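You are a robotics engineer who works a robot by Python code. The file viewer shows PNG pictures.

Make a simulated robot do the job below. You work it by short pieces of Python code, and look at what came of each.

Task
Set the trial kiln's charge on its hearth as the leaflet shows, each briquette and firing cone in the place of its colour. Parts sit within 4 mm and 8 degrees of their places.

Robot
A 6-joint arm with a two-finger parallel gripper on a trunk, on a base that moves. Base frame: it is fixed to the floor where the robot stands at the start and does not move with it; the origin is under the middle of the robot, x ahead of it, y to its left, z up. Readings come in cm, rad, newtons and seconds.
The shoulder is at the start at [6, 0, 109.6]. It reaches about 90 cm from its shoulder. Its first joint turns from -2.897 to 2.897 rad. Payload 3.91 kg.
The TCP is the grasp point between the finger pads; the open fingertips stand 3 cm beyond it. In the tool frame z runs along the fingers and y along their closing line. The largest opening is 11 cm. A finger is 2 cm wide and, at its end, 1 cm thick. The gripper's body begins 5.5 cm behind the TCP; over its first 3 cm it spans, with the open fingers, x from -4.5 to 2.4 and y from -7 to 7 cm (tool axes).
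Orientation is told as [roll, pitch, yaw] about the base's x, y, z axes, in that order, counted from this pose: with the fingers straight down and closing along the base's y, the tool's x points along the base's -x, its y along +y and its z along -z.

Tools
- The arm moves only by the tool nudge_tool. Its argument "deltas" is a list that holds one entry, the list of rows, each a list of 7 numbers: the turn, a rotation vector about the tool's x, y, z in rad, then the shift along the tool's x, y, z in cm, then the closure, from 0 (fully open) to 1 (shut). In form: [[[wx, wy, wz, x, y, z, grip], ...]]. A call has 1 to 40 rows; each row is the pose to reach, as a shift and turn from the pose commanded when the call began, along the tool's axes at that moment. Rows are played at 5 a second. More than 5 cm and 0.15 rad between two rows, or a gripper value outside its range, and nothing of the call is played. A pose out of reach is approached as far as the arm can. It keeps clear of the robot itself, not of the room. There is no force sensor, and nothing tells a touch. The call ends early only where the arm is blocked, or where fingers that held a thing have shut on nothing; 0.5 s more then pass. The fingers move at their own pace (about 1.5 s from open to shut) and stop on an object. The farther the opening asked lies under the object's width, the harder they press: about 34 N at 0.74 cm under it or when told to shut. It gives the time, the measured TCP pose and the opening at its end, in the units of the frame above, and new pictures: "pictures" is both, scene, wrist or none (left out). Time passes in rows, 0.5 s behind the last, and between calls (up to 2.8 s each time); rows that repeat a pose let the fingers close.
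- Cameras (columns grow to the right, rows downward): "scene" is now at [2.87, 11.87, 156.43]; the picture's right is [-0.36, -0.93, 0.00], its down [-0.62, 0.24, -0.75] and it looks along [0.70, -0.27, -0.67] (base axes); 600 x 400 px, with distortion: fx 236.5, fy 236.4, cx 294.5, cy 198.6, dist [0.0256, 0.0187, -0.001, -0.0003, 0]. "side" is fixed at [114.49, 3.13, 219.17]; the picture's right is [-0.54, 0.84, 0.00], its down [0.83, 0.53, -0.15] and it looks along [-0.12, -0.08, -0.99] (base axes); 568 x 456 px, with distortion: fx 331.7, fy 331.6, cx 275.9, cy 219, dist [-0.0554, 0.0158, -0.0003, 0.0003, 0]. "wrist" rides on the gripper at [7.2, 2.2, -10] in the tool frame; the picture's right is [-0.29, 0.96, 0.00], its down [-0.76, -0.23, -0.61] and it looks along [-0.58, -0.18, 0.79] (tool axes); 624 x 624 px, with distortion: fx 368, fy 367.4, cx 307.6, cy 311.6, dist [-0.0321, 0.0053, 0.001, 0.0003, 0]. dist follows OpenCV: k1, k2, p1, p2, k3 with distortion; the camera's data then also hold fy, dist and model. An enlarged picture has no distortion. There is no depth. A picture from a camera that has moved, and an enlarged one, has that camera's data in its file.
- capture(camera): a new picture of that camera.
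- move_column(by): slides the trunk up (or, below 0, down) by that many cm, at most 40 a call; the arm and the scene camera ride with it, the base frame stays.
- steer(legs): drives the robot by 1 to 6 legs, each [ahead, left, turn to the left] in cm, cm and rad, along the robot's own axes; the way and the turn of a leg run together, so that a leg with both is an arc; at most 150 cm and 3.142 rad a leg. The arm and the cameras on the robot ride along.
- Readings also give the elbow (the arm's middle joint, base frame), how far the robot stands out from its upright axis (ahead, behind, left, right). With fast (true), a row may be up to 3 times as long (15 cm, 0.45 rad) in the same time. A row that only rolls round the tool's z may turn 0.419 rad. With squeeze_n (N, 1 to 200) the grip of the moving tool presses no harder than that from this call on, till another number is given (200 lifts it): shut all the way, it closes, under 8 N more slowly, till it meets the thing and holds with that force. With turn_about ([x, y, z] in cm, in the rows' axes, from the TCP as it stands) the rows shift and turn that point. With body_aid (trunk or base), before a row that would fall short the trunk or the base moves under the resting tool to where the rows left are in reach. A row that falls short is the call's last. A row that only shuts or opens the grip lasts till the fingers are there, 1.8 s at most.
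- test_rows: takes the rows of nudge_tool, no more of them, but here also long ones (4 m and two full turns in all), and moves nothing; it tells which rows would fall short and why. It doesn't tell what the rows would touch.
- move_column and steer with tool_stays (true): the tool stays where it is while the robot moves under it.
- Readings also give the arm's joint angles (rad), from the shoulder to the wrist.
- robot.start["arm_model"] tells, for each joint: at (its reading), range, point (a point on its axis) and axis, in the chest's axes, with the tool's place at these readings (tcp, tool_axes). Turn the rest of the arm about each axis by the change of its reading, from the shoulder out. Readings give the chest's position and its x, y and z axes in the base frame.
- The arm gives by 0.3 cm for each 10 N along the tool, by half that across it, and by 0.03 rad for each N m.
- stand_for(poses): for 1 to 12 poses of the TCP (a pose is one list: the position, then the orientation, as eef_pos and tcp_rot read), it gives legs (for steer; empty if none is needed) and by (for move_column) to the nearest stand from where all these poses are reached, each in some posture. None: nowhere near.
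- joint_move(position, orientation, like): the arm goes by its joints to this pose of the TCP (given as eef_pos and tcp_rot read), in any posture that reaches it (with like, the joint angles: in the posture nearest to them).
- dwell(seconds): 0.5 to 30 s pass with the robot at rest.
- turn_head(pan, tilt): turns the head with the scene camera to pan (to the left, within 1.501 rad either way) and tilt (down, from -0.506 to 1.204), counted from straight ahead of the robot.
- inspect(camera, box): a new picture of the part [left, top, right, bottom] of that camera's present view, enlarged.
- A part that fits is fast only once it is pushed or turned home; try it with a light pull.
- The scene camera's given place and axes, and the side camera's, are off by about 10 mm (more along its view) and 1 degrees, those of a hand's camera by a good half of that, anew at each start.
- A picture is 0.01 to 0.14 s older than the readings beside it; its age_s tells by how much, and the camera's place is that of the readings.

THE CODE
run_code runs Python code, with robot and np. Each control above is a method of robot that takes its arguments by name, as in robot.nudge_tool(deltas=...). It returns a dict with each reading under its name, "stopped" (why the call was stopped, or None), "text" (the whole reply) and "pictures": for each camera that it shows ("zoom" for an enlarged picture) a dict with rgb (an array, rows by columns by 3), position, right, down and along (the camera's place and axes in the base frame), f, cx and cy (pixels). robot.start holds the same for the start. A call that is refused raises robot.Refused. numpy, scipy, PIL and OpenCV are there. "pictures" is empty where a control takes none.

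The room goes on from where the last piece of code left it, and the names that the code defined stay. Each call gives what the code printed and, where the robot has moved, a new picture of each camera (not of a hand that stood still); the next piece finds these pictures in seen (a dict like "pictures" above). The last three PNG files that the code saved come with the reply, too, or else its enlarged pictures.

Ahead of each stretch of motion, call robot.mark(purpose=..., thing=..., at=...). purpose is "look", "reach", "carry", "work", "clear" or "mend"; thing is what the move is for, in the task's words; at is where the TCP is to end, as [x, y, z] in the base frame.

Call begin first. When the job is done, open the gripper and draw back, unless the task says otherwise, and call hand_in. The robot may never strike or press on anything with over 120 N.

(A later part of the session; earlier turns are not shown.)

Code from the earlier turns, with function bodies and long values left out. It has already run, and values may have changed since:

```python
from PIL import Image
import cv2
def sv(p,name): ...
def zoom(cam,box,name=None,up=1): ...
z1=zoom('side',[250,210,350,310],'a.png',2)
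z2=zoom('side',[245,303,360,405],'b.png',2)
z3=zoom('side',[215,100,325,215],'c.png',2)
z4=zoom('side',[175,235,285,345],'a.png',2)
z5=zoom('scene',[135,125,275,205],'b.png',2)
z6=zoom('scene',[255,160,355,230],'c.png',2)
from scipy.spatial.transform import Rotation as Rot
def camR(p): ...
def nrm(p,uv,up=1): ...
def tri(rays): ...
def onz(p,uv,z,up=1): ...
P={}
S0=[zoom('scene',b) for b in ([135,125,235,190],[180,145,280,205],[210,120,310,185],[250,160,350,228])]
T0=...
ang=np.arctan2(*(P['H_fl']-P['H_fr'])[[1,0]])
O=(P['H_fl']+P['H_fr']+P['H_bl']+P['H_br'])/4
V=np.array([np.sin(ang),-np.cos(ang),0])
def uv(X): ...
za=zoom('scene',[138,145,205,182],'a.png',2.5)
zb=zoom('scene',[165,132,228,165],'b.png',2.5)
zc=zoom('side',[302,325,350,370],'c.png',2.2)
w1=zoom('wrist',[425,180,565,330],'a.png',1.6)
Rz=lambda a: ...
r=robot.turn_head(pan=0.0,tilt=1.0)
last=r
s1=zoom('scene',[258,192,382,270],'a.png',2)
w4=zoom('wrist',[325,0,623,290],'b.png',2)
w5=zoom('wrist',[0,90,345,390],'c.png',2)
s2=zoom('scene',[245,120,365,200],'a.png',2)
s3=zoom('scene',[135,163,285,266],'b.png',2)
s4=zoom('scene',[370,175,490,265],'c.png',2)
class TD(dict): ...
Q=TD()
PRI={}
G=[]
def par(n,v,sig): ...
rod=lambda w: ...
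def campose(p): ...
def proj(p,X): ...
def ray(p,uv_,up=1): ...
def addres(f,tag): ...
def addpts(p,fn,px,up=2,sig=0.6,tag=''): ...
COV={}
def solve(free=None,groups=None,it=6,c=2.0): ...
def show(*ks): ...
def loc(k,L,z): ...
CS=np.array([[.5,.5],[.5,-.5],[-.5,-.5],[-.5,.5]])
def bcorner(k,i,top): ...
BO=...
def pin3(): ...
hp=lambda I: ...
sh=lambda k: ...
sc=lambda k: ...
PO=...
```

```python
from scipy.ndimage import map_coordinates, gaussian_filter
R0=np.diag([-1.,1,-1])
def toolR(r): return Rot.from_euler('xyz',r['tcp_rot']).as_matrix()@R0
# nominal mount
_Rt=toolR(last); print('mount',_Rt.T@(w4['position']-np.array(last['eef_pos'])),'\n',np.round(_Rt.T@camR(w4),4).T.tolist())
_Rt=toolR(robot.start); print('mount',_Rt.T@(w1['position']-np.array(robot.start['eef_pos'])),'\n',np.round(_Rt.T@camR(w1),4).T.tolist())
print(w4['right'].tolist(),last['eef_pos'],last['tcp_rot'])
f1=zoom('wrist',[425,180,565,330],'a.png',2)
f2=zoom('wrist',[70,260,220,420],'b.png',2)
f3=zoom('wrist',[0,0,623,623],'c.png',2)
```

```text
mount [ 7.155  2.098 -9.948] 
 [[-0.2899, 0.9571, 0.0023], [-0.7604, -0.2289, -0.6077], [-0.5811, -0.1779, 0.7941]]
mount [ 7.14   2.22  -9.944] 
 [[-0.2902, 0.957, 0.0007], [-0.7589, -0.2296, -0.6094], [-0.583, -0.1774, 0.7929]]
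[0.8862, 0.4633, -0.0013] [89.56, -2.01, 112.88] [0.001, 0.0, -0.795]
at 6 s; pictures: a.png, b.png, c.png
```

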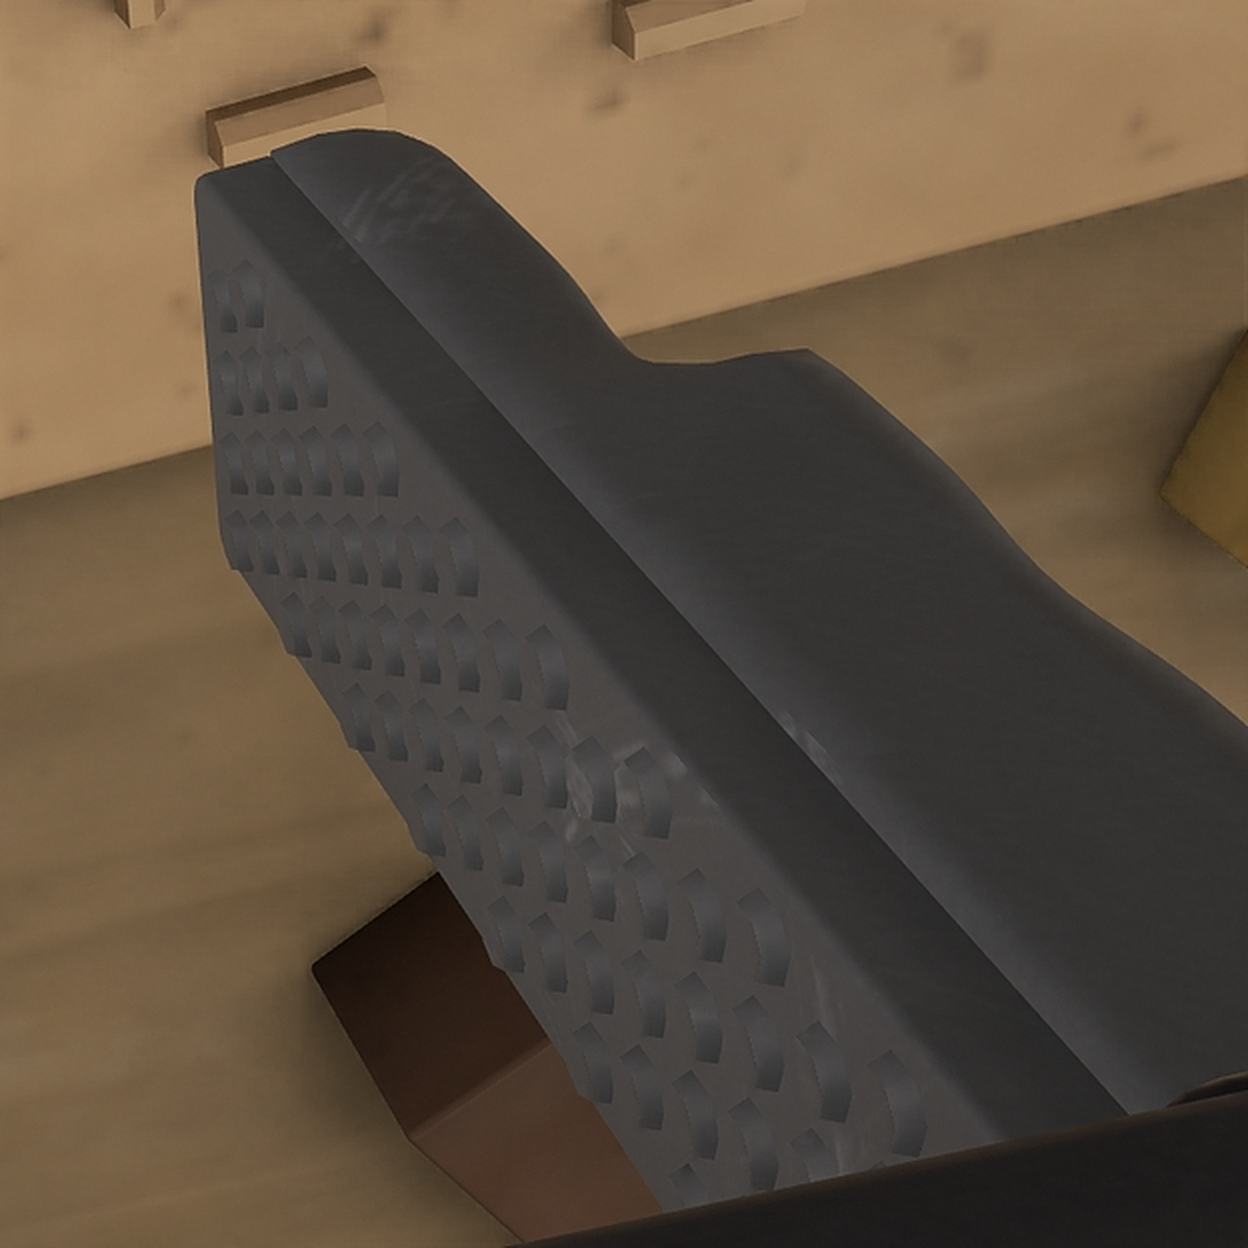

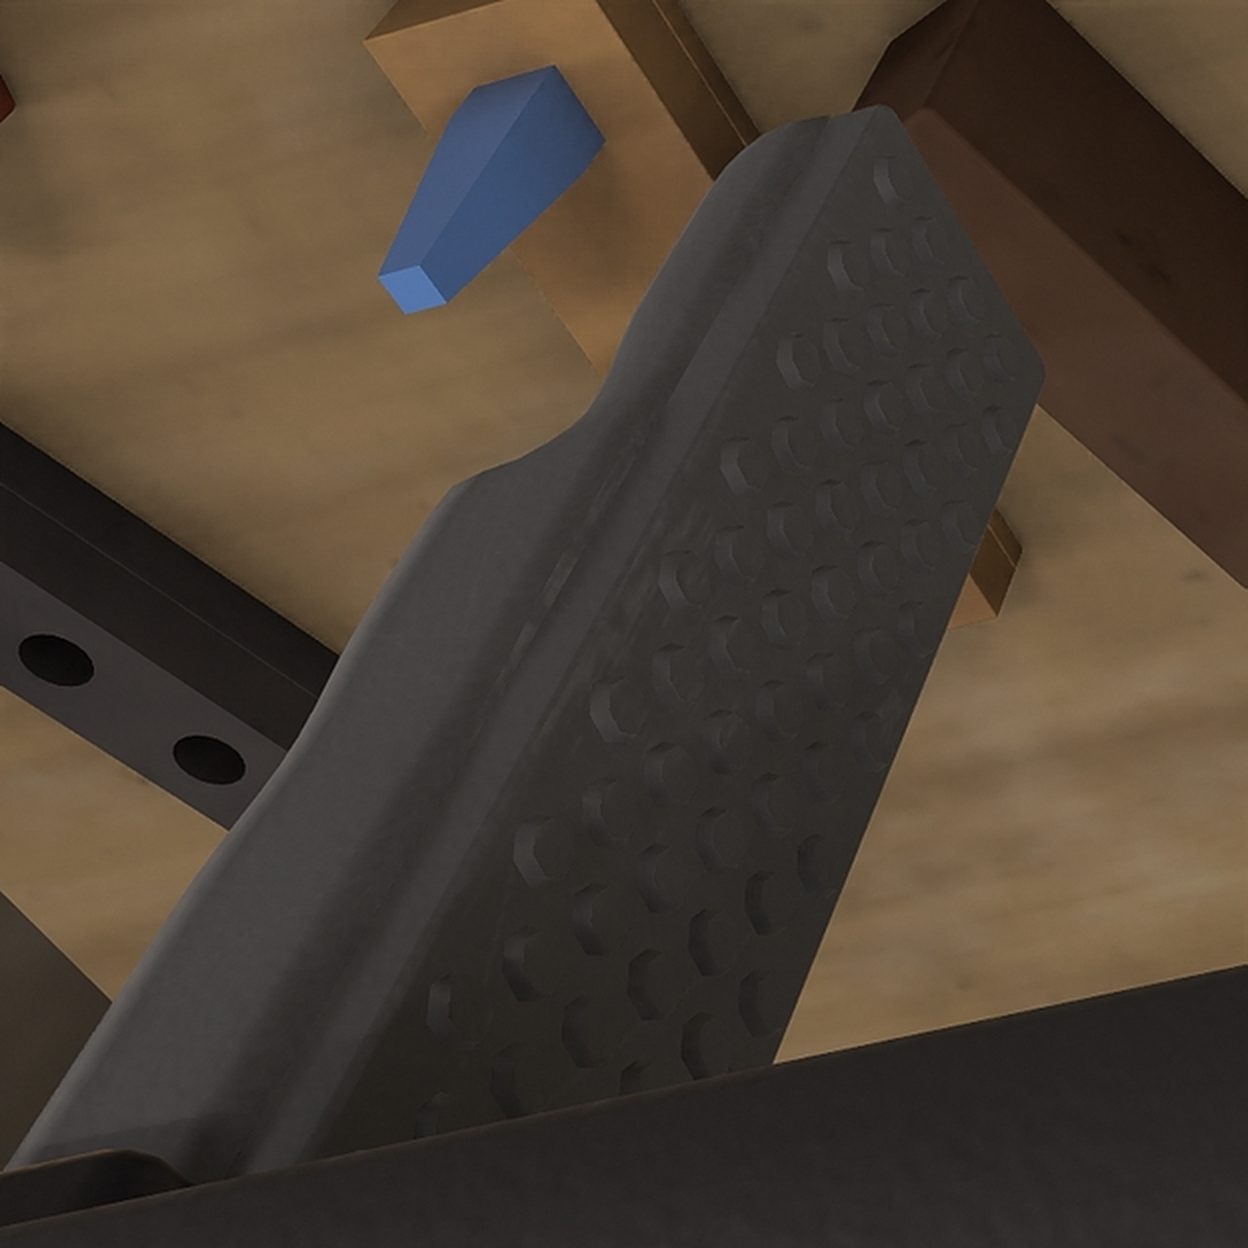

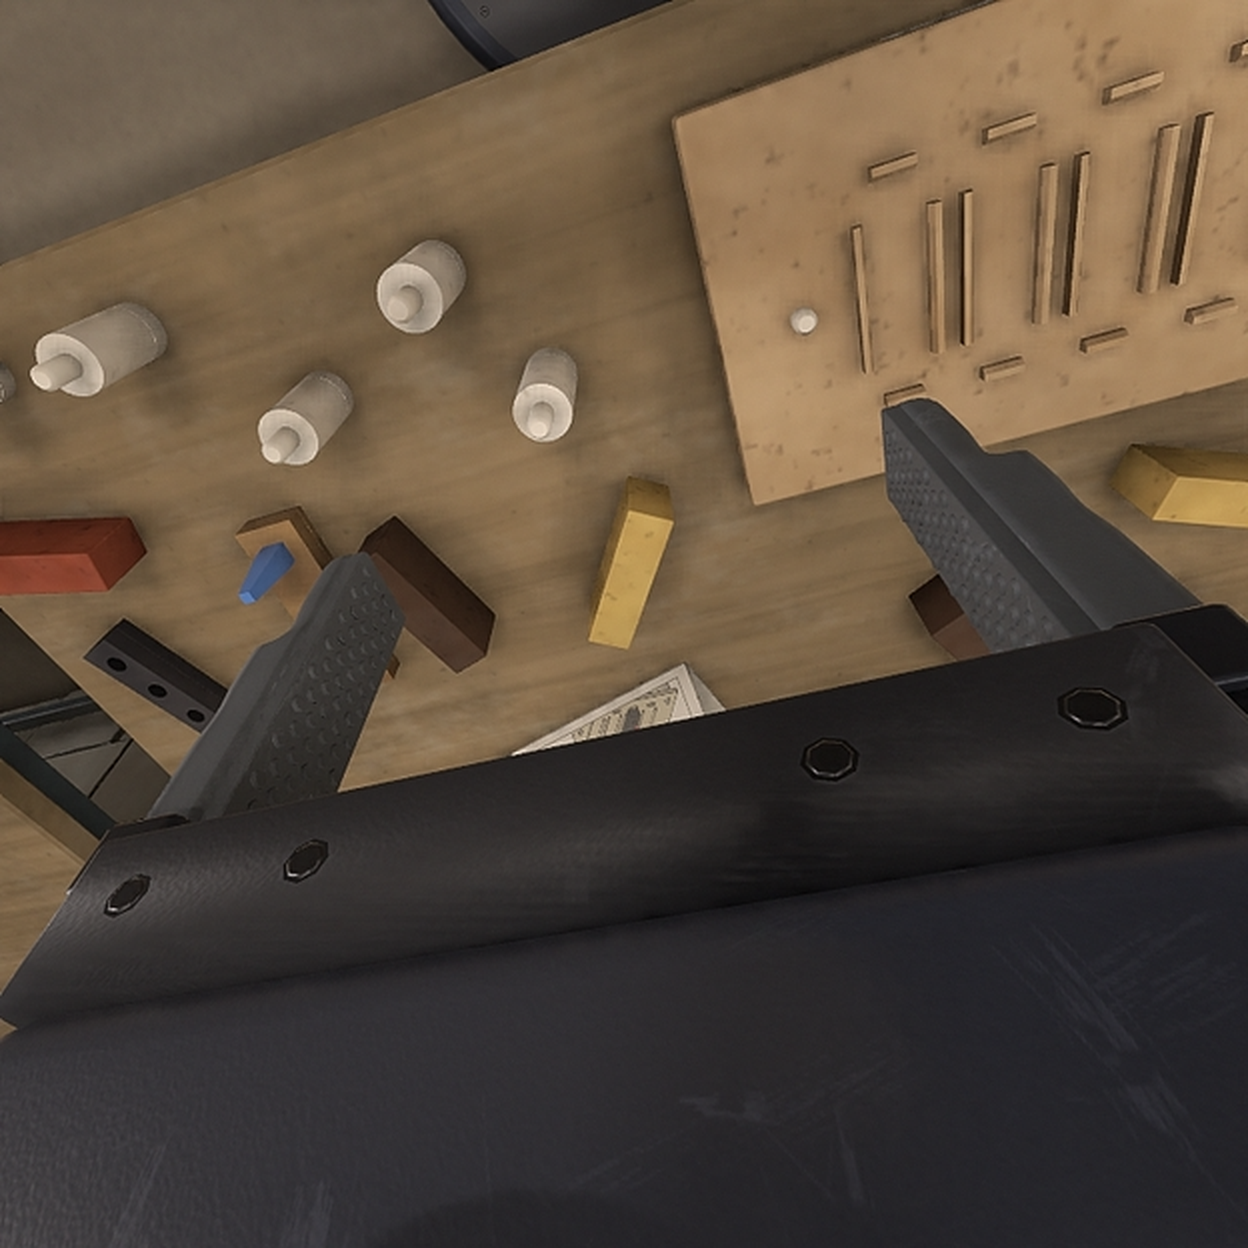

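```python
_a=np.arctan2(0.2902,0.957); _t=np.arccos(0.7942)
Mr=np.array([-np.sin(_a),np.cos(_a),0]); Ma=np.array([-np.sin(_t)*np.cos(_a),-np.sin(_t)*np.sin(_a),np.cos(_t)]); Md=np.cross(Ma,Mr)
MR=np.array([Mr,Md,Ma]).T; Mt=np.array([7.5*np.cos(_a),7.5*np.sin(_a),-10.])
def intool(p):
    q={k:v for k,v in p.items() if k not in('_R',)}; q.update(position=Mt,right=Mr,down=Md,along=Ma,offs=['wrist']); return q
def toolpose(p):
    R=camR(p)@MR.T; return R,np.array(p['position'])-R@Mt
for p in (w4,w5,f1,f2,f3): p['offs']=['v_0','wrist']; p['tcp']=toolpose(p)[1]; p['open']=11.0
par('fg',[1,5.5,3],[.06,.04,.06]); par('scr',[2.4,2.5,4.6,-6.3],1)
def addline(p,fn,px,up=2,sig=1.5,tag=''):
    px=(np.array(px,float)+.5)/up-.5
    def f():
        a,b=proj(p,fn()); d=(b-a)/np.linalg.norm(b-a); return ((px-a)@[-d[1],d[0]])/sig
    return addres(f,tag)
def fl(s,a,b): return lambda:np.array([[a[0]*Q['fg'][0],s*Q['fg'][1],Q['fg'][2]-a[1]],[b[0]*Q['fg'][0],s*Q['fg'][1],Q['fg'][2]-b[1]]])
F1,F2,F3=intool(f1),intool(f2),intool(f3)
addline(F1,fl(1,(1,0),(-1,0)),[(196,200),(210,400),(222,530)],tag='fing');addline(F1,fl(1,(1,0),(1,5)),[(215,200),(600,672),(995,1140)],tag='fing',sig=2.5);addline(F1,fl(1,(-1,0),(-1,5)),[(300,660),(440,872),(662,1205)],tag='fing')
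addline(F2,fl(-1,(1,0),(-1,0)),[(900,125),(970,240),(1038,352)],tag='fing');addline(F2,fl(-1,(1,0),(1,5)),[(820,215),(560,690),(300,1158)],tag='fing',sig=2.5);addline(F2,fl(-1,(-1,0),(-1,5)),[(1035,408),(900,745),(776,1060)],tag='fing')
addpts(F3,lambda:np.array([[Q['scr'][0],y,Q['scr'][3]] for y in(-Q['scr'][2],-Q['scr'][1],Q['scr'][1],Q['scr'][2])]),[(127,894),(306,860),(830,759),(1092,708)],tag='screws')
solve(c=1e3);solve();show('wrist','fg','scr','zt','H','side','scene','bd','ab')
print([(g['tag'],g['f']().round(1)) for g in G if g['tag'] in('fing','screws')])

def hitbox(o,D,lo,hi):
    with np.errstate(divide='ignore',invalid='ignore'):
        a=(np.array(lo)-o)/D;b=(np.array(hi)-o)/D
    t0=np.minimum(a,b).max(1);t1=np.maximum(a,b).min(1); return (t0<t1)&(t1>0)&(t0<0.999)
def gripocc(p,X):
    if 'open' not in p: return np.zeros(len(X),bool)
    R,t=toolpose(p); o=(campose(p)[1]-t)@R; D=(X-t)@R-o; h=p['open']/2;m=.08
    return hitbox(o,D,[-5,-5.8,-12],[2.5,5.8,-5.4])|hitbox(o,D,[-1-m,h-m,-8],[1+m,h+1.1,3+m])|hitbox(o,D,[-1-m,-h-1.1,-8],[1+m,-h+m,3+m])|hitbox(o,D,[-1.2,h,-8],[1.2,h+1.7,.8])|hitbox(o,D,[-1.2,-h-1.7,-8],[1.2,-h,.8])
def addedges(p,fn,win=4,sig=0.5,thr=3,tag='',occ=None,neff=20,add=True):
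    """fn() -> (X,T): points and tangents"""
    X,T=fn(); a=proj(p,X); d=proj(p,X+1e-3*T)-a; d/=np.linalg.norm(d,axis=1,keepdims=True)+1e-12; n=np.c_[-d[:,1],d[:,0]]
    h,w=p['rgb'].shape[:2]; m=win+3
    ok=(a[:,0]>m)&(a[:,0]<w-m)&(a[:,1]>m)&(a[:,1]<h-m)&~gripocc(p,X)&(((X-campose(p)[1])@campose(p)[0])[:,2]>1)
    if occ is not None: ok&=~occ(p,X)
    if '_g' not in p: p['_g']=[gaussian_filter(p['rgb'][...,c].astype(np.float32),0.8) for c in range(3)]
    s=np.arange(-win-.5,win+.51,.25); pr=0
    for dt in(-2,-1,0,1,2):
        L=a[:,None]+s[None,:,None]*n[:,None]+dt*d[:,None]
        pr=pr+np.stack([map_coordinates(g,[L[...,1],L[...,0]],order=1,mode='nearest') for g in p['_g']],-1)/5
    gr=np.linalg.norm(pr[:,4:]-pr[:,:-4],axis=-1); ss=s[2:-2]
    i=np.argmax(gr*(1-0.35*(ss/win)**2),1); ar=np.arange(len(i))
    for _ in range(3):
        i=np.where(gr[ar,np.minimum(i+1,len(ss)-1)]>gr[ar,i],i+1,np.where(gr[ar,np.maximum(i-1,0)]>gr[ar,i],i-1,i))
    ok&=(i>0)&(i<len(ss)-1)&(gr[ar,i]>thr); i=np.clip(i,1,len(ss)-2)
    y0,y1,y2=gr[ar,i-1],gr[ar,i],gr[ar,i+1]; off=ss[i]+.25*np.clip(.5*(y0-y2)/(y0-2*y1+y2-1e-9),-1,1)
    if ok.sum()<4: return None
    px=(a+off[:,None]*n)[ok]; n=n[ok]
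    g=addres(lambda:((proj(p,fn()[0][ok])-px)*n).sum(1)/sig,tag); g['w']=min(1,neff/ok.sum()); g['px']=px; g['p']=p
    if not add: G.pop()
    return g
def boxedges(p,pose,dims,N=14,only=None):
    """pose()->(R,t of bottom centre); dims()"""
    R,t=pose(); o=(campose(p)[1]-t)@R/dims()-[0,0,.5]; L=[];T=[]
    for ax in range(3):
        b,c=[i for i in range(3) if i!=ax]
        for sb in(-.5,.5):
            for sc_ in(-.5,.5):
                if not(o[b]*sb>.25 or o[c]*sc_>.25): continue
                if only=='nobottom' and ax!=2 and sc_<0: continue
                if only=='top' and (ax==2 or sc_<0): continue
                for s in np.linspace(-.42,.42,N if ax==0 else N//2+1):
                    x=np.zeros(3);x[ax]=s;x[b]=sb;x[c]=sc_;x[2]+=.5;L.append(x);T.append(np.eye(3)[ax])
    L=np.array(L);T=np.array(T)
    def fn(): R,t=pose(); return (L*dims())@R.T+t,T@R.T
    return fn
def circ(pose,rz,N=32,an=None):
    an=np.linspace(0,2*np.pi,N,endpoint=False) if an is None else an
    Cc=np.c_[np.cos(an),np.sin(an),0*an];T=np.c_[-np.sin(an),np.cos(an),0*an]
    def fn(): R,t=pose(); r,z=rz(); return (Cc*r+[0,0,z])@R.T+t,T@R.T
    return fn
def sil(p,pose,rzz,N=10):
    def fn():
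        R,t=pose(); r,z0,z1=rzz(); o=(campose(p)[1]-t)@R; a0=np.arctan2(o[1],o[0]); da=np.arccos(min(1,r/np.hypot(o[0],o[1])))
        L=np.array([[r*np.cos(a0+s*da),r*np.sin(a0+s*da),z] for s in(-1,1) for z in np.linspace(z0,z1,N)])
        return L@R.T+t,np.tile(R[:,2],(len(L),1))
    return fn
def cat(*fs): return lambda:tuple(np.concatenate(x) for x in zip(*[f() for f in fs]))
bpose=lambda k:(lambda:(Rz(Q[k][2]),np.array([Q[k][0],Q[k][1],Q['zt'][0]])))
ppose=lambda k:(lambda:(np.eye(3),np.array([Q[k][0],Q[k][1],Q['zt'][0]])))
def postedges(p,pose): return cat(circ(pose,lambda:(Q['pd'][0],Q['pd'][1])),circ(pose,lambda:(Q['pd'][3],Q['pd'][2]),12),sil(p,pose,lambda:(Q['pd'][0],1.5,Q['pd'][1]-.3)))
def overlay(p,fns,name,up=2,gs=()):
    im=cv2.resize(p['rgb'],None,fx=up,fy=up,interpolation=cv2.INTER_CUBIC)
    for fn in fns:
        X=fn()[0] if callable(fn) else fn
        for q in proj(p,X):
            if np.abs(q).max()<5000: cv2.circle(im,tuple(int(v) for v in np.round(((q+.5)*up-.5)*16)),20,(0,255,0),-1,cv2.LINE_AA,4)
    for g in gs:
        if g and g.get('p') is p:
            for q in g['px']: cv2.circle(im,tuple(int(v) for v in np.round(((q+.5)*up-.5)*16)),14,(255,0,255),-1,cv2.LINE_AA,4)
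    if name: Image.fromarray(im).save(name)
    return im
overlay(w5,[postedges(w5,ppose(k)) for k in PO]+[boxedges(w5,bpose(k),lambda:Q['bd']) for k in BO],'a.png')
overlay(s2,[postedges(s2,ppose(k)) for k in PO]+[boxedges(s2,bpose(k),lambda:Q['bd']) for k in BO],'b.png')
```

```text
wrist [-0.0925, 0.3096, -0.1834, 0.0044, 0.0024, -0.0034] +- [0.0301, 0.0479, 0.1171, 0.0021, 0.0019, 0.0013]
fg [0.9746, 5.5014, 3.0026] +- [0.0104, 0.0391, 0.0596]
scr [2.3051, 2.4779, 4.5144, -6.285] +- [0.0416, 0.0266, 0.0456, 0.0943]
zt [82.1044] +- [0.2779]
H [107.3337, 9.0727, 0.7766] +- [0.1501, 0.0946, 0.0025]
side [0.0251, -0.1205, 1.0047, -0.0058, -0.0044, 0.0034] +- [0.4152, 0.221, 0.6249, 0.0017, 0.0032, 0.0022]
scene [0.5865, -0.4051, -0.9077, -0.0028, -0.0114, -0.0061] +- [0.1924, 0.1279, 0.282, 0.0013, 0.0017, 0.0018]
bd [9.8223, 2.6702, 4.5405] +- [0.0632, 0.02, 0.0343]
ab [12.1478, 5.471] +- [0.0768, 0.0371]
[('fing', array([ 0.1,  0.4, -0.3])), ('fing', array([0.5, 1.4, 0.3])), ('fing', array([-0.6, -0.4, -0.5])), ('fing', array([ 0.5,  0. , -0.4])), ('fing', array([0.2, 0.2, 1. ])), ('fing', array([-0.4, -0.1, -0.5])), ('screws', array([ 0.2,  0.6, -0. ,  0.1, -0.1, -0.4,  0. , -0.2]))]
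at 6 s; pictures: a.png, b.png
```

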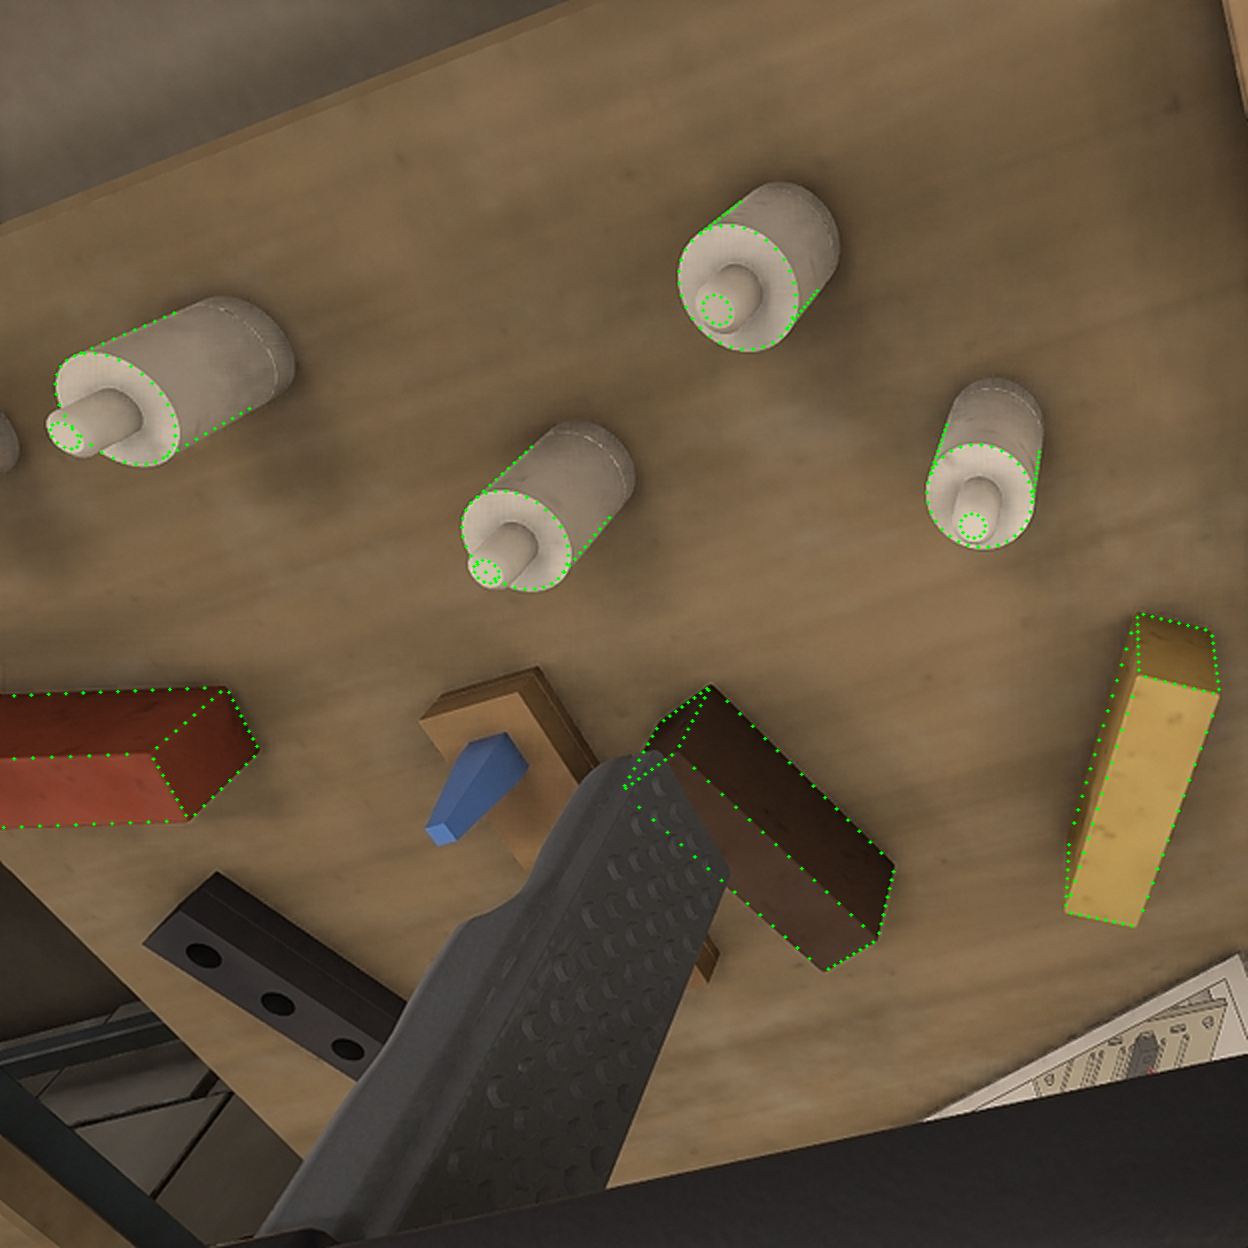

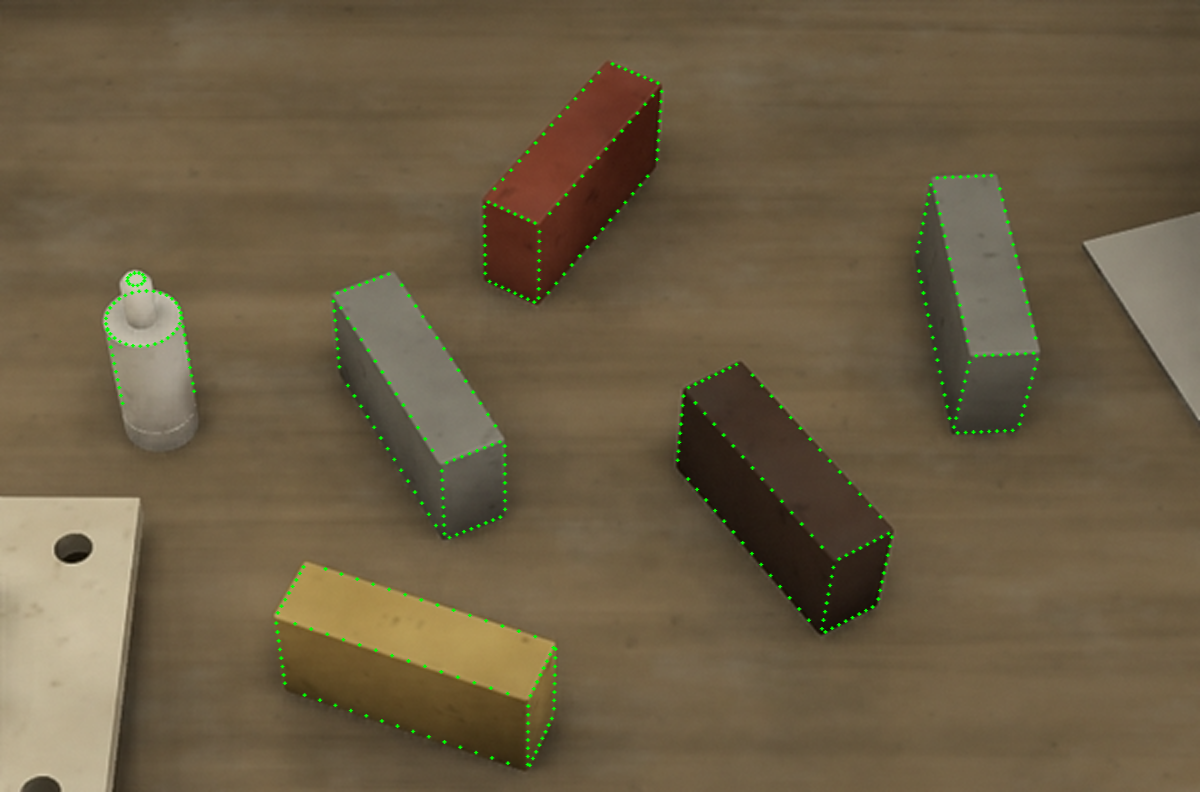

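```python
par('rb',[4.97,3.44,.94,1.48,5.06,.55,.3,.6,.3],[.2,.2,.2,.2,.2,.1,.1,.15,.1]); par('hr',.72,.1)
def ribs(p,pose,N=6):
    def verts():
        pit,l1,l2,w1_,w2_,t,tt,h,hv=Q['rb']; out=[]
        for b in(-1.5,-.5,.5,1.5):
            for ax,w,l in((0,w1_,l1),(1,w2_,l2)):
                for s in(-1,1):
                    pr=np.array([[w,0],[w,hv],[w+t-tt,h],[w+t,h],[w+t,0]]); v=np.zeros((2,5,3))
                    v[:,:,ax]=s*pr[:,0]; v[:,:,2]=pr[:,1]; v[0,:,1-ax]=-l; v[1,:,1-ax]=l; v[:,:,0]+=b*pit; out.append(v)
        return np.array(out)
    Vv=verts(); R,t=pose(); o=(campose(p)[1]-t)@R; A=[];B=[];S=[]
    for k,v in enumerate(Vv):
        c=v.mean((0,1)); vis=[]
        for i in range(4):
            n=np.cross(v[0,i+1]-v[0,i],v[1,i]-v[0,i]); n*=np.sign(n@(v[0,i]-c)); vis.append(n@(o-v[0,i])>0)
        ev=[(v[e,0]-v[1-e,0])@(o-v[e,0])>0 for e in(0,1)]
        E=[i for i in range(5) if (i<4 and vis[i]) or (i>0 and vis[i-1])]
        m=proj(p,v.mean(0)@R.T+t); d=np.diff(proj(p,v[:,0]@R.T+t),axis=0)[0]; d/=np.linalg.norm(d); off=m@[-d[1],d[0]]
        for i in E:
            if min([abs(off[i]-off[j]) for j in E if j!=i])<2.5: continue
            for s in np.linspace(.15,.85,N if np.linalg.norm(v[0,0]-v[1,0])>4 else 3): A.append(k*10+i);B.append(k*10+5+i);S.append(s)
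    A=np.array(A,int);B=np.array(B,int);S=np.array(S)[:,None]
    def fn():
        v=verts().reshape(-1,3);R,t=pose(); return (v[A]*(1-S)+v[B]*S)@R.T+t,(v[B]-v[A])@R.T
    fn.verts=verts
    return fn
Hpose=lambda:(Rz(Q['H'][2]),np.array([Q['H'][0],Q['H'][1],Q['zt'][0]+Q['hd'][2]]))
Spose=lambda k:(lambda:(Rz(Q[k][2]),np.array([Q[k][0],Q[k][1],Q['zt'][0]+Q['sd'][3]])))   # top face
def sub(pose,off):
    def f(): R,t=pose(); return R,t+R@off()
    return f
def hpins(): return cat(*[circ(sub(Hpose,lambda i=i:pin3()[i]),lambda:(Q['pd'][3],Q['hd'][3]),12) for i in range(3)])
def shelfedges(p,pose): return cat(boxedges(p,sub(pose,lambda:np.array([0,0,-Q['sd'][2]])),lambda:Q['sd'][:3],24,only='top'),*[circ(sub(pose,lambda i=i:pin3()[i]),lambda:(Q['hr'][0],0),16) for i in range(3)])
w6=zoom('wrist',[425,55,565,195]); w6.update(offs=['v_0','wrist'],tcp=toolpose(w6)[1],open=11.)
# a few rib corners by hand to start
def rv(k,e,i): return lambda:(lambda Rt:ribs_v()[k,e,i]@Rt[0].T+Rt[1])(Hpose())
ribs_v=ribs(w6,Hpose).verts
overlay(w6,[ribs(w6,Hpose),ribs_v().reshape(-1,3)@Hpose()[0].T+Hpose()[1]],'a.png')
overlay(s1,[ribs(s1,Hpose),hpins()],'b.png')
```

```text
at 6 s; pictures: a.png, b.png
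```

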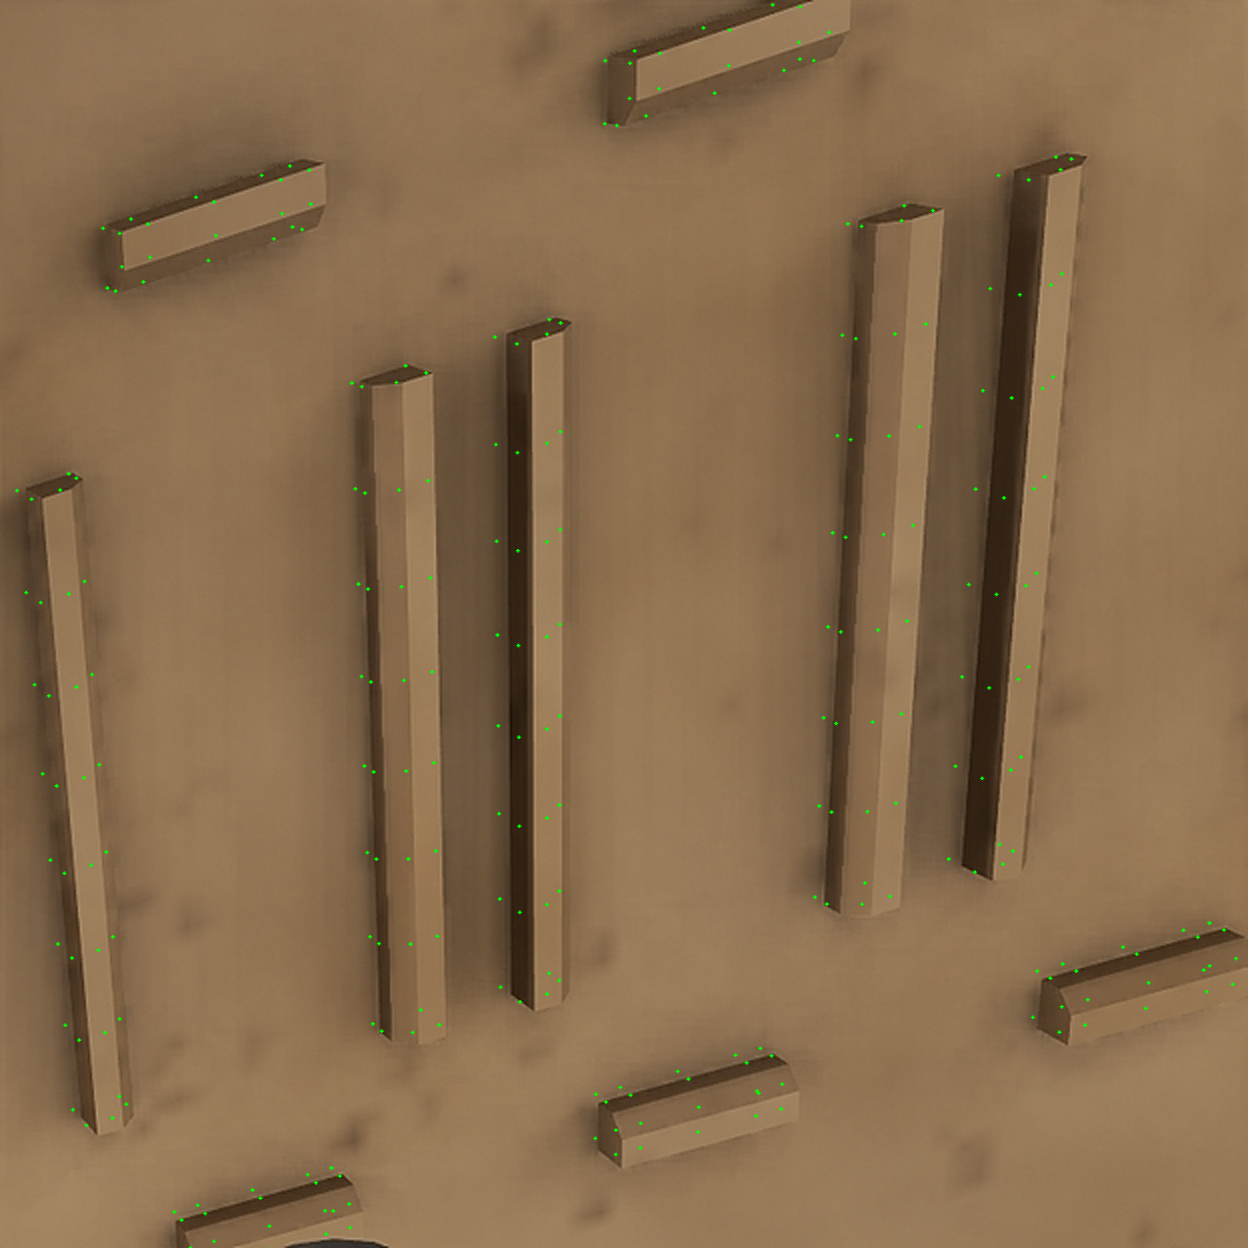

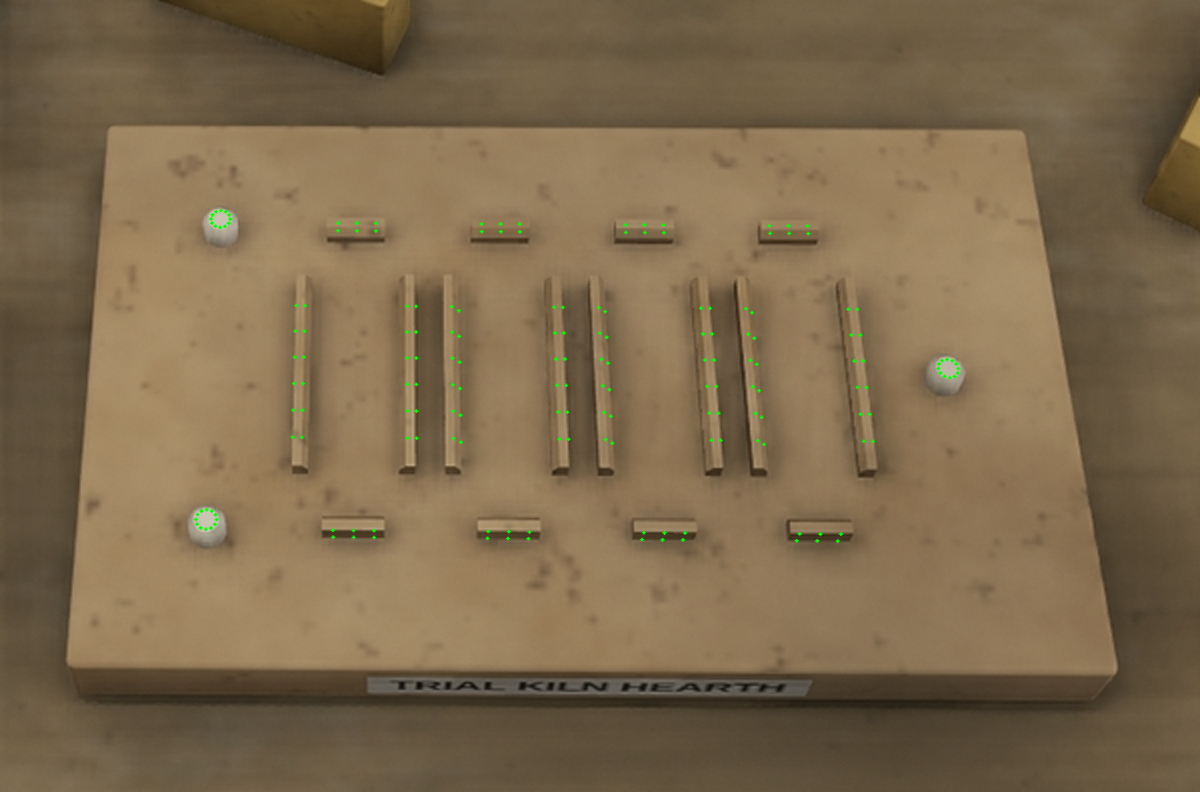

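```python
RP={(0,1,4):(25,487),(0,1,3):(42,498),(0,1,2):(74,490),(0,0,3):(97,1134),(0,0,2):(123,1129),(1,1,0):(360,381),(1,1,1):(371,386),(1,1,2):(402,383),(1,1,3):(433,374),(1,1,4):(414,366),(1,0,0):(381,1031),(1,0,1):(391,1040),(1,0,2):(418,1044),(1,0,3):(445,1038),
(4,1,4):(507,333),(4,1,3):(531,341),(4,1,2):(563,332),(4,1,1):(571,323),(4,1,0):(558,318),(4,0,4):(511,995),(4,0,3):(536,1010),(4,0,2):(562,1004),(5,1,0):(859,220),(5,1,1):(876,224),(5,1,2):(912,219),(5,1,3):(944,209),(5,1,4):(915,204),(5,0,0):(825,907),(5,0,1):(840,915),
(8,1,4):(1015,170),(8,1,3):(1048,175),(8,1,2):(1080,166),(8,1,1):(1086,157),(8,0,4):(962,867),(8,0,3):(993,880),(8,0,2):(1021,874),(3,0,3):(122,230),(3,0,2):(125,270),(3,1,3):(324,164),(3,1,2):(326,205),(7,0,3):(636,59),(7,0,2):(636,101),
(6,0,0):(599,1104),(6,0,1):(612,1112),(6,0,2):(622,1138),(6,0,3):(621,1167),(6,0,4):(599,1150),(6,1,0):(772,1055),(6,1,1):(787,1064),(10,0,0):(1042,979),(10,0,1):(1061,988),(10,0,2):(1072,1014),(10,0,3):(1068,1044),(10,0,4):(1038,1028)}
_I=tuple(np.array(list(RP)).T)
g=addpts(w6,lambda:ribs_v()[_I]@Hpose()[0].T+Hpose()[1],list(RP.values()),tag='m ribs')
solve(c=1e3,it=3);solve(it=3);show('rb','hd');print(np.abs(g['f']()).max())
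def static_edges(win):
    G[:]=[g for g in G if not g['tag'].startswith('e0')]
    def B(p,ks):
        for k in ks: addedges(p,boxedges(p,bpose(k),lambda:Q['bd']),win,tag='e0 '+k)
    def Pp(p,ks):
        for k in ks: addedges(p,postedges(p,ppose(k)),win,tag='e0 '+k)
    B(s2,['red2','gray1','gray2','brown2','yel2']);Pp(s2,['p6']);B(s4,['brown1']);Pp(s4,['p3','p4','p5'])
    B(w5,['red1','brown1','yel1']);Pp(w5,['p2','p3','p4','p5']);B(w4,['yel2']);B(f1,['brown2'])
    B(T0[3],['red1']);Pp(T0[3],['p1','p2']);B(T0[4],['brown1','yel1']);Pp(T0[4],['p3','p4','p5']);B(T0[5],['red2','gray1','gray2','brown2','yel2']);Pp(T0[6],['p6'])
    B(S0[2],['red2','gray1','gray2','brown2','yel2']);Pp(S0[2],['p6']);B(z6,['brown1','yel1']);Pp(z6,['p2','p3','p4'])
    for p in(T0[0],s1,w4,w6,S0[1]): addedges(p,ribs(p,Hpose),min(win,2),tag='e0 ribs',neff=30); addedges(p,hpins(),2,tag='e0 pins')
    for p,k in((T0[1],'S2'),(T0[2],'S1'),(s3,'S1'),(s3,'S2'),(S0[0],'S1'),(S0[0],'S2')): addedges(p,shelfedges(p,Spose(k)),win,tag='e0 '+k,neff=30)
for w in(3,2): static_edges(w); solve(it=4)
show(*Q.keys())
print([(g['tag'],len(g['px']),float(np.median(np.abs(g['f']())).round(2))) for g in G if 'px' in g])
```

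```text
rb [4.9656, 3.4747, 0.992, 1.4788, 5.1057, 0.522, 0.3188, 0.657, 0.3449] +- [0.0304, 0.0212, 0.0069, 0.0098, 0.0315, 0.0057, 0.005, 0.0106, 0.0125]
hd [32.5, 19.7, 2.8975, 0.8407] +- [1.0, 1.0, 0.0544, 0.0507]
3.8747353186524456
side [-0.2466, 0.0422, 1.0158, -0.0047, -0.0025, 0.0038] +- [0.1783, 0.1006, 0.588, 0.0006, 0.001, 0.0019]
scene [0.5783, -0.4605, -0.8758, -0.0031, -0.0111, -0.0049] +- [0.167, 0.0752, 0.2632, 0.0005, 0.0011, 0.0016]
wrist [-0.0949, 0.3067, -0.1832, 0.0042, 0.0025, -0.0033] +- [0.0254, 0.043, 0.117, 0.0011, 0.0016, 0.0012]
scene0 [-0.1242, 0.1037, 0.3231, 0.0017, -0.0004, 0.0004] +- [0.3038, 0.1844, 0.2718, 0.0005, 0.0006, 0.0004]
v_0 [-0.0004, 0.0005, -0.0002, 0.0003, -0.0004, -0.0] +- [0.03, 0.03, 0.03, 0.0009, 0.0009, 0.001]
zt [82.006] +- [0.263]
bd [9.8757, 2.7328, 4.6184] +- [0.0583, 0.0166, 0.0282]
pd [1.4926, 6.1133, 8.2495, 0.4046, 0.55] +- [0.009, 0.0384, 0.0508, 0.0039, 0.1]
hd [32.5, 19.7, 2.9582, 0.9312] +- [1.0, 1.0, 0.0246, 0.0148]
ab [12.1439, 5.4682] +- [0.0714, 0.0327]
sd [28.8512, 15.8978, 1.1, 2.9572] +- [0.1703, 0.0941, 0.3, 0.0272]
H [107.3497, 9.0783, 0.7769] +- [0.1333, 0.074, 0.002]
S1 [131.1461, 35.9611, 0.7767] +- [0.2788, 0.2123, 0.002]
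S2 [144.3966, 22.4901, 3.9182] +- [0.3485, 0.1627, 0.002]
p1 [60.02, -24.1045] +- [0.1652, 0.1826]
p2 [67.4845, -17.4517] +- [0.121, 0.1436]
p3 [77.6666, -16.1952] +- [0.0695, 0.1329]
p4 [81.1532, -6.8354] +- [0.0515, 0.0866]
p5 [88.7406, -8.892] +- [0.0448, 0.0947]
p6 [144.1156, 2.275] +- [0.3426, 0.1216]
gray1 [123.6333, -24.2154, -0.7292] +- [0.2262, 0.1882, 0.0026]
brown2 [122.5242, -10.9842, -0.2316] +- [0.2172, 0.1238, 0.0025]
red2 [140.1618, -17.6953, -1.3516] +- [0.32, 0.1721, 0.0028]
gray2 [135.8363, -4.4091, -0.3185] +- [0.294, 0.1185, 0.0026]
yel2 [126.7409, 4.4694, 0.3978] +- [0.242, 0.093, 0.0025]
red1 [64.6264, -33.7331, 0.5278] +- [0.1467, 0.2327, 0.0029]
brown1 [87.3241, -25.3185, -0.464] +- [0.0588, 0.181, 0.0026]
yel1 [98.0095, -16.866, -1.3469] +- [0.0839, 0.1363, 0.0026]
fg [0.9747, 5.5014, 3.0033] +- [0.0103, 0.0391, 0.0596]
scr [2.3086, 2.4768, 4.5126, -6.2857] +- [0.0369, 0.0249, 0.0427, 0.093]
rb [4.9721, 3.4784, 0.9909, 1.4773, 5.105, 0.5234, 0.3134, 0.6749, 0.3681] +- [0.0292, 0.0205, 0.0066, 0.0091, 0.0302, 0.0048, 0.0037, 0.0084, 0.0094]
hr [0.7003] +- [0.007]
[('e0 red2', 88, 0.36), ('e0 gray1', 88, 0.37), ('e0 gray2', 87, 0.36), ('e0 brown2', 84, 0.25), ('e0 yel2', 90, 0.43), ('e0 p6', 62, 0.2), ('e0 brown1', 85, 0.22), ('e0 p3', 62, 0.22), ('e0 p4', 59, 0.3), ('e0 p5', 60, 0.34), ('e0 red1', 58, 0.33), ('e0 brown1', 63, 0.39), ('e0 yel1', 87, 0.28), ('e0 p2', 60, 0.21), ('e0 p3', 59, 0.17), ('e0 p4', 62, 0.15), ('e0 p5', 64, 0.13), ('e0 yel2', 45, 0.54), ('e0 brown2', 21, 0.6), ('e0 red1', 88, 0.47), ('e0 p1', 63, 0.29), ('e0 p2', 61, 0.15), ('e0 brown1', 87, 0.54), ('e0 yel1', 83, 0.42), ('e0 p3', 64, 0.27), ('e0 p4', 63, 0.13), ('e0 p5', 62, 0.23), ('e0 red2', 87, 0.25), ('e0 gray1', 83, 0.41), ('e0 gray2', 68, 0.32), ('e0 brown2', 86, 0.58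), ('e0 yel2', 87, 0.76), ('e0 p6', 61, 0.29), ('e0 red2', 84, 0.33), ('e0 gray1', 90, 0.43), ('e0 gray2', 90, 0.38), ('e0 brown2', 84, 0.53), ('e0 yel2', 89, 0.38), ('e0 p6', 54, 0.23), ('e0 brown1', 81, 0.56), ('e0 yel1', 84, 0.67), ('e0 p2', 64, 0.27), ('e0 p3', 61, 0.24), ('e0 p4', 62, 0.3), ('e0 ribs', 84, 0.13), ('e0 pins', 33, 0.24), ('e0 ribs', 148, 0.43), ('e0 pins', 36, 0.29), ('e0 ribs', 203, 0.74), ('e0 pins', 12, 0.24), ('e0 ribs', 149, 0.58), ('e0 ribs', 170, 0.24), ('e0 pins', 36, 0.31), ('e0 S2', 122, 0.15), ('e0 S1', 122, 0.23), ('e0 S1', 122, 0.23), ('e0 S2', 122, 0.25), ('e0 S1', 122, 0.18), ('e0 S2', 122, 0.22)]
at 6 s; pictures: none, as the robot has not moved
```

```python
def Rof(yaw,tilt=0,roll=0): return Rot.from_euler('xyz',[roll,-tilt,yaw]).as_matrix()@R0
def stateof(R,t,op):
    e=Rot.from_matrix(R@R0).as_euler('xyz'); return np.r_[t,e[2],-e[1],e[0],op]
cmd=stateof(*toolpose(w6),11.0); print(cmd)
def W(p,yaw,op,tilt=0,roll=0): return np.r_[p,yaw,tilt,roll,op].astype(float)
def plan(start,wps,blend=6,v=22,wv=.68,acc=35,vend=None,vstart=None):
    Pn=[np.array(start,float)]+[np.array(w,float) for w in wps]; bl=np.ones(len(Pn))*blend if np.isscalar(blend) else np.r_[0,blend,0]
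    pts=[Pn[0]]
    def lin(b):
        a=pts[-1]
        for s in np.linspace(0,1,120)[1:]: pts.append(a+(b-a)*s)
    for i in range(1,len(Pn)-1):
        la=np.linalg.norm((Pn[i]-Pn[i-1])[:3]);lb=np.linalg.norm((Pn[i+1]-Pn[i])[:3])
        a=Pn[i]+(Pn[i-1]-Pn[i])*min(bl[i]/max(la,1e-6),.98 if i==1 else .5); b=Pn[i]+(Pn[i+1]-Pn[i])*min(bl[i]/max(lb,1e-6),.98 if i==len(Pn)-2 else .5)
        lin(a)
        for s in np.linspace(0,1,60)[1:]: pts.append((1-s)**2*a+2*s*(1-s)*Pn[i]+s*s*b)
    lin(Pn[-1]); pts=np.array(pts); D=np.diff(pts,axis=0)
    ds=np.maximum.reduce([np.linalg.norm(D[:,:3],axis=1),np.linalg.norm(D[:,3:6],axis=1)*v/wv,np.abs(D[:,6])*v/7,np.full(len(D),1e-6)]); S=np.r_[0,np.cumsum(ds)]
    vv=np.full(len(S),float(v))
    if vend: vv[S>S[-1]-vend[0]]=vend[1]
    if vstart: vv[S<vstart[0]]=vstart[1]
    vv[0]=vv[-1]=0
    for i in range(1,len(S)): vv[i]=min(vv[i],np.sqrt(vv[i-1]**2+2*acc*ds[i-1]))
    for i in range(len(S)-2,-1,-1): vv[i]=min(vv[i],np.sqrt(vv[i+1]**2+2*acc*ds[i]))
    T=np.r_[0,np.cumsum(2*ds/(vv[1:]+vv[:-1]))]; n=int(np.ceil(T[-1]/.2)); tt=np.linspace(0,T[-1],n+1)[1:]
    return [np.array([np.interp(t,T,pts[:,j]) for j in range(7)]) for t in tt]
def rowsof(states):
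    Rc=Rof(*cmd[3:6])
    return [[float(x) for x in np.r_[Rot.from_matrix(Rc.T@Rof(*s[3:6])).as_rotvec(),Rc.T@(s[:3]-cmd[:3]),np.clip(1-s[6]/11,0,1)]] for s in states]
LOG=[]; NV=0; cur=None
def play(states,**kw):
    global cmd,last,NV,cur,meas
    assert len(states)<=40,len(states)
    last=robot.nudge_tool(deltas=[rowsof(states)],pictures='wrist',**kw); cmd=states[-1].copy()
    NV+=1; par('v_%d'%NV,[0]*6,[.03]*3+[.001]*3); cur=tagw(last['pictures']['wrist'])
    meas=stateof(*toolpose(cur),last['opening']); meas[3]=cmd[3]+(meas[3]-cmd[3]+np.pi)%(2*np.pi)-np.pi
    LOG.append((cmd.copy(),meas.copy(),{k:v for k,v in last.items() if k!='pictures'}))
    std=('time_s','eef_pos','tcp_rot','opening','joint angles','elbow','trunk travel','robot x','stands out','chest','head pan')
    print('rows',len(states),'stopped',last['stopped'],[l for l in last['text'].split('\n') if not l.startswith(std)],'t',last['time_s'],'open',last['opening'],'trunk',last['trunk travel left (down, up)'],'q',last['joint angles'])
    print('  cam-cmd',np.round(meas[:6]-cmd[:6],4).tolist(),'read-cmd',np.round(np.array(last['eef_pos'])-cmd[:3],2),last['tcp_rot'])
    return last
def tagw(p): p.update(offs=['v_%d'%NV,'wrist'],tcp=toolpose(p)[1],open=last['opening']); return p
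def mark(pu,th,at): robot.mark(purpose=pu,thing=th,at=[float(x) for x in at[:3]])
def full(cam):
    p=robot.capture(camera=cam)['pictures'][cam]
    if cam=='wrist': return tagw(p)
    p['offs']=[cam]; return p
def look(cam,X,margin=8,name=None,up=2):
    p=full(cam); q=proj(p,X); h,w=p['rgb'].shape[:2]; lo=np.clip(q.min(0)-margin,0,[w-1,h-1]);hi=np.clip(q.max(0)+margin,0,[w-1,h-1])
    c=(lo+hi)/2; s=np.maximum(hi-lo,[w/6.5,h/6.5])/2; c=np.clip(c,s,np.array([w-1,h-1])-s)
    z=zoom(cam,[*(c-s),*(c+s)],name,up)
    if cam=='wrist': return tagw(z)
    z['offs']=[cam]; return z
def near(a,ref,per=np.pi): return ref+(a-ref+per/2)%per-per/2
SH=np.array(last['chest position'])+6*np.array(last['chest axes'][0])
az=lambda p:np.arctan2(p[1]-SH[1],p[0]-SH[0])
zt=Q['zt'][0]; k='red1'; yaw=near(Q[k][2],az(Q[k])); zg=zt+Q['bd'][2]+0.6
hov=W([*Q[k][:2],zg+5],yaw,5.5)
st=plan(cmd,[W([*Q[k][:2],zg+13],yaw,5.5),hov],blend=8)
print(robot.test_rows(deltas=[rowsof(st)])['text'])
mark('reach','red briquette',[*Q[k][:2],zg]); play(st)
fn=boxedges(cur,bpose(k),lambda:Q['bd'])
a=look('wrist',fn()[0],20); overlay(a,[fn],'a.png')
```

```text
[ 89.502  -2.091 112.829  -0.795  -0.001  -0.001  11.   ]
every row is in reach
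rows 18 stopped None ["joints allow a turn about the tool's z of: [2.094, -3.665]"] t 10.2 open 5.66 trunk [-53.6, 5.4] q [1.059, 1.077, 0.0, 0.925, 0.002, 1.143, 0.757]
  cam-cmd [0.2376, -0.042, 0.0172, 0.0002, -0.0028, -0.0008] read-cmd [ 0.25 -0.01 -0.05] [-0.002, 0.003, -2.612]
at 10 s; pictures: scene, wrist, side, a.png
```

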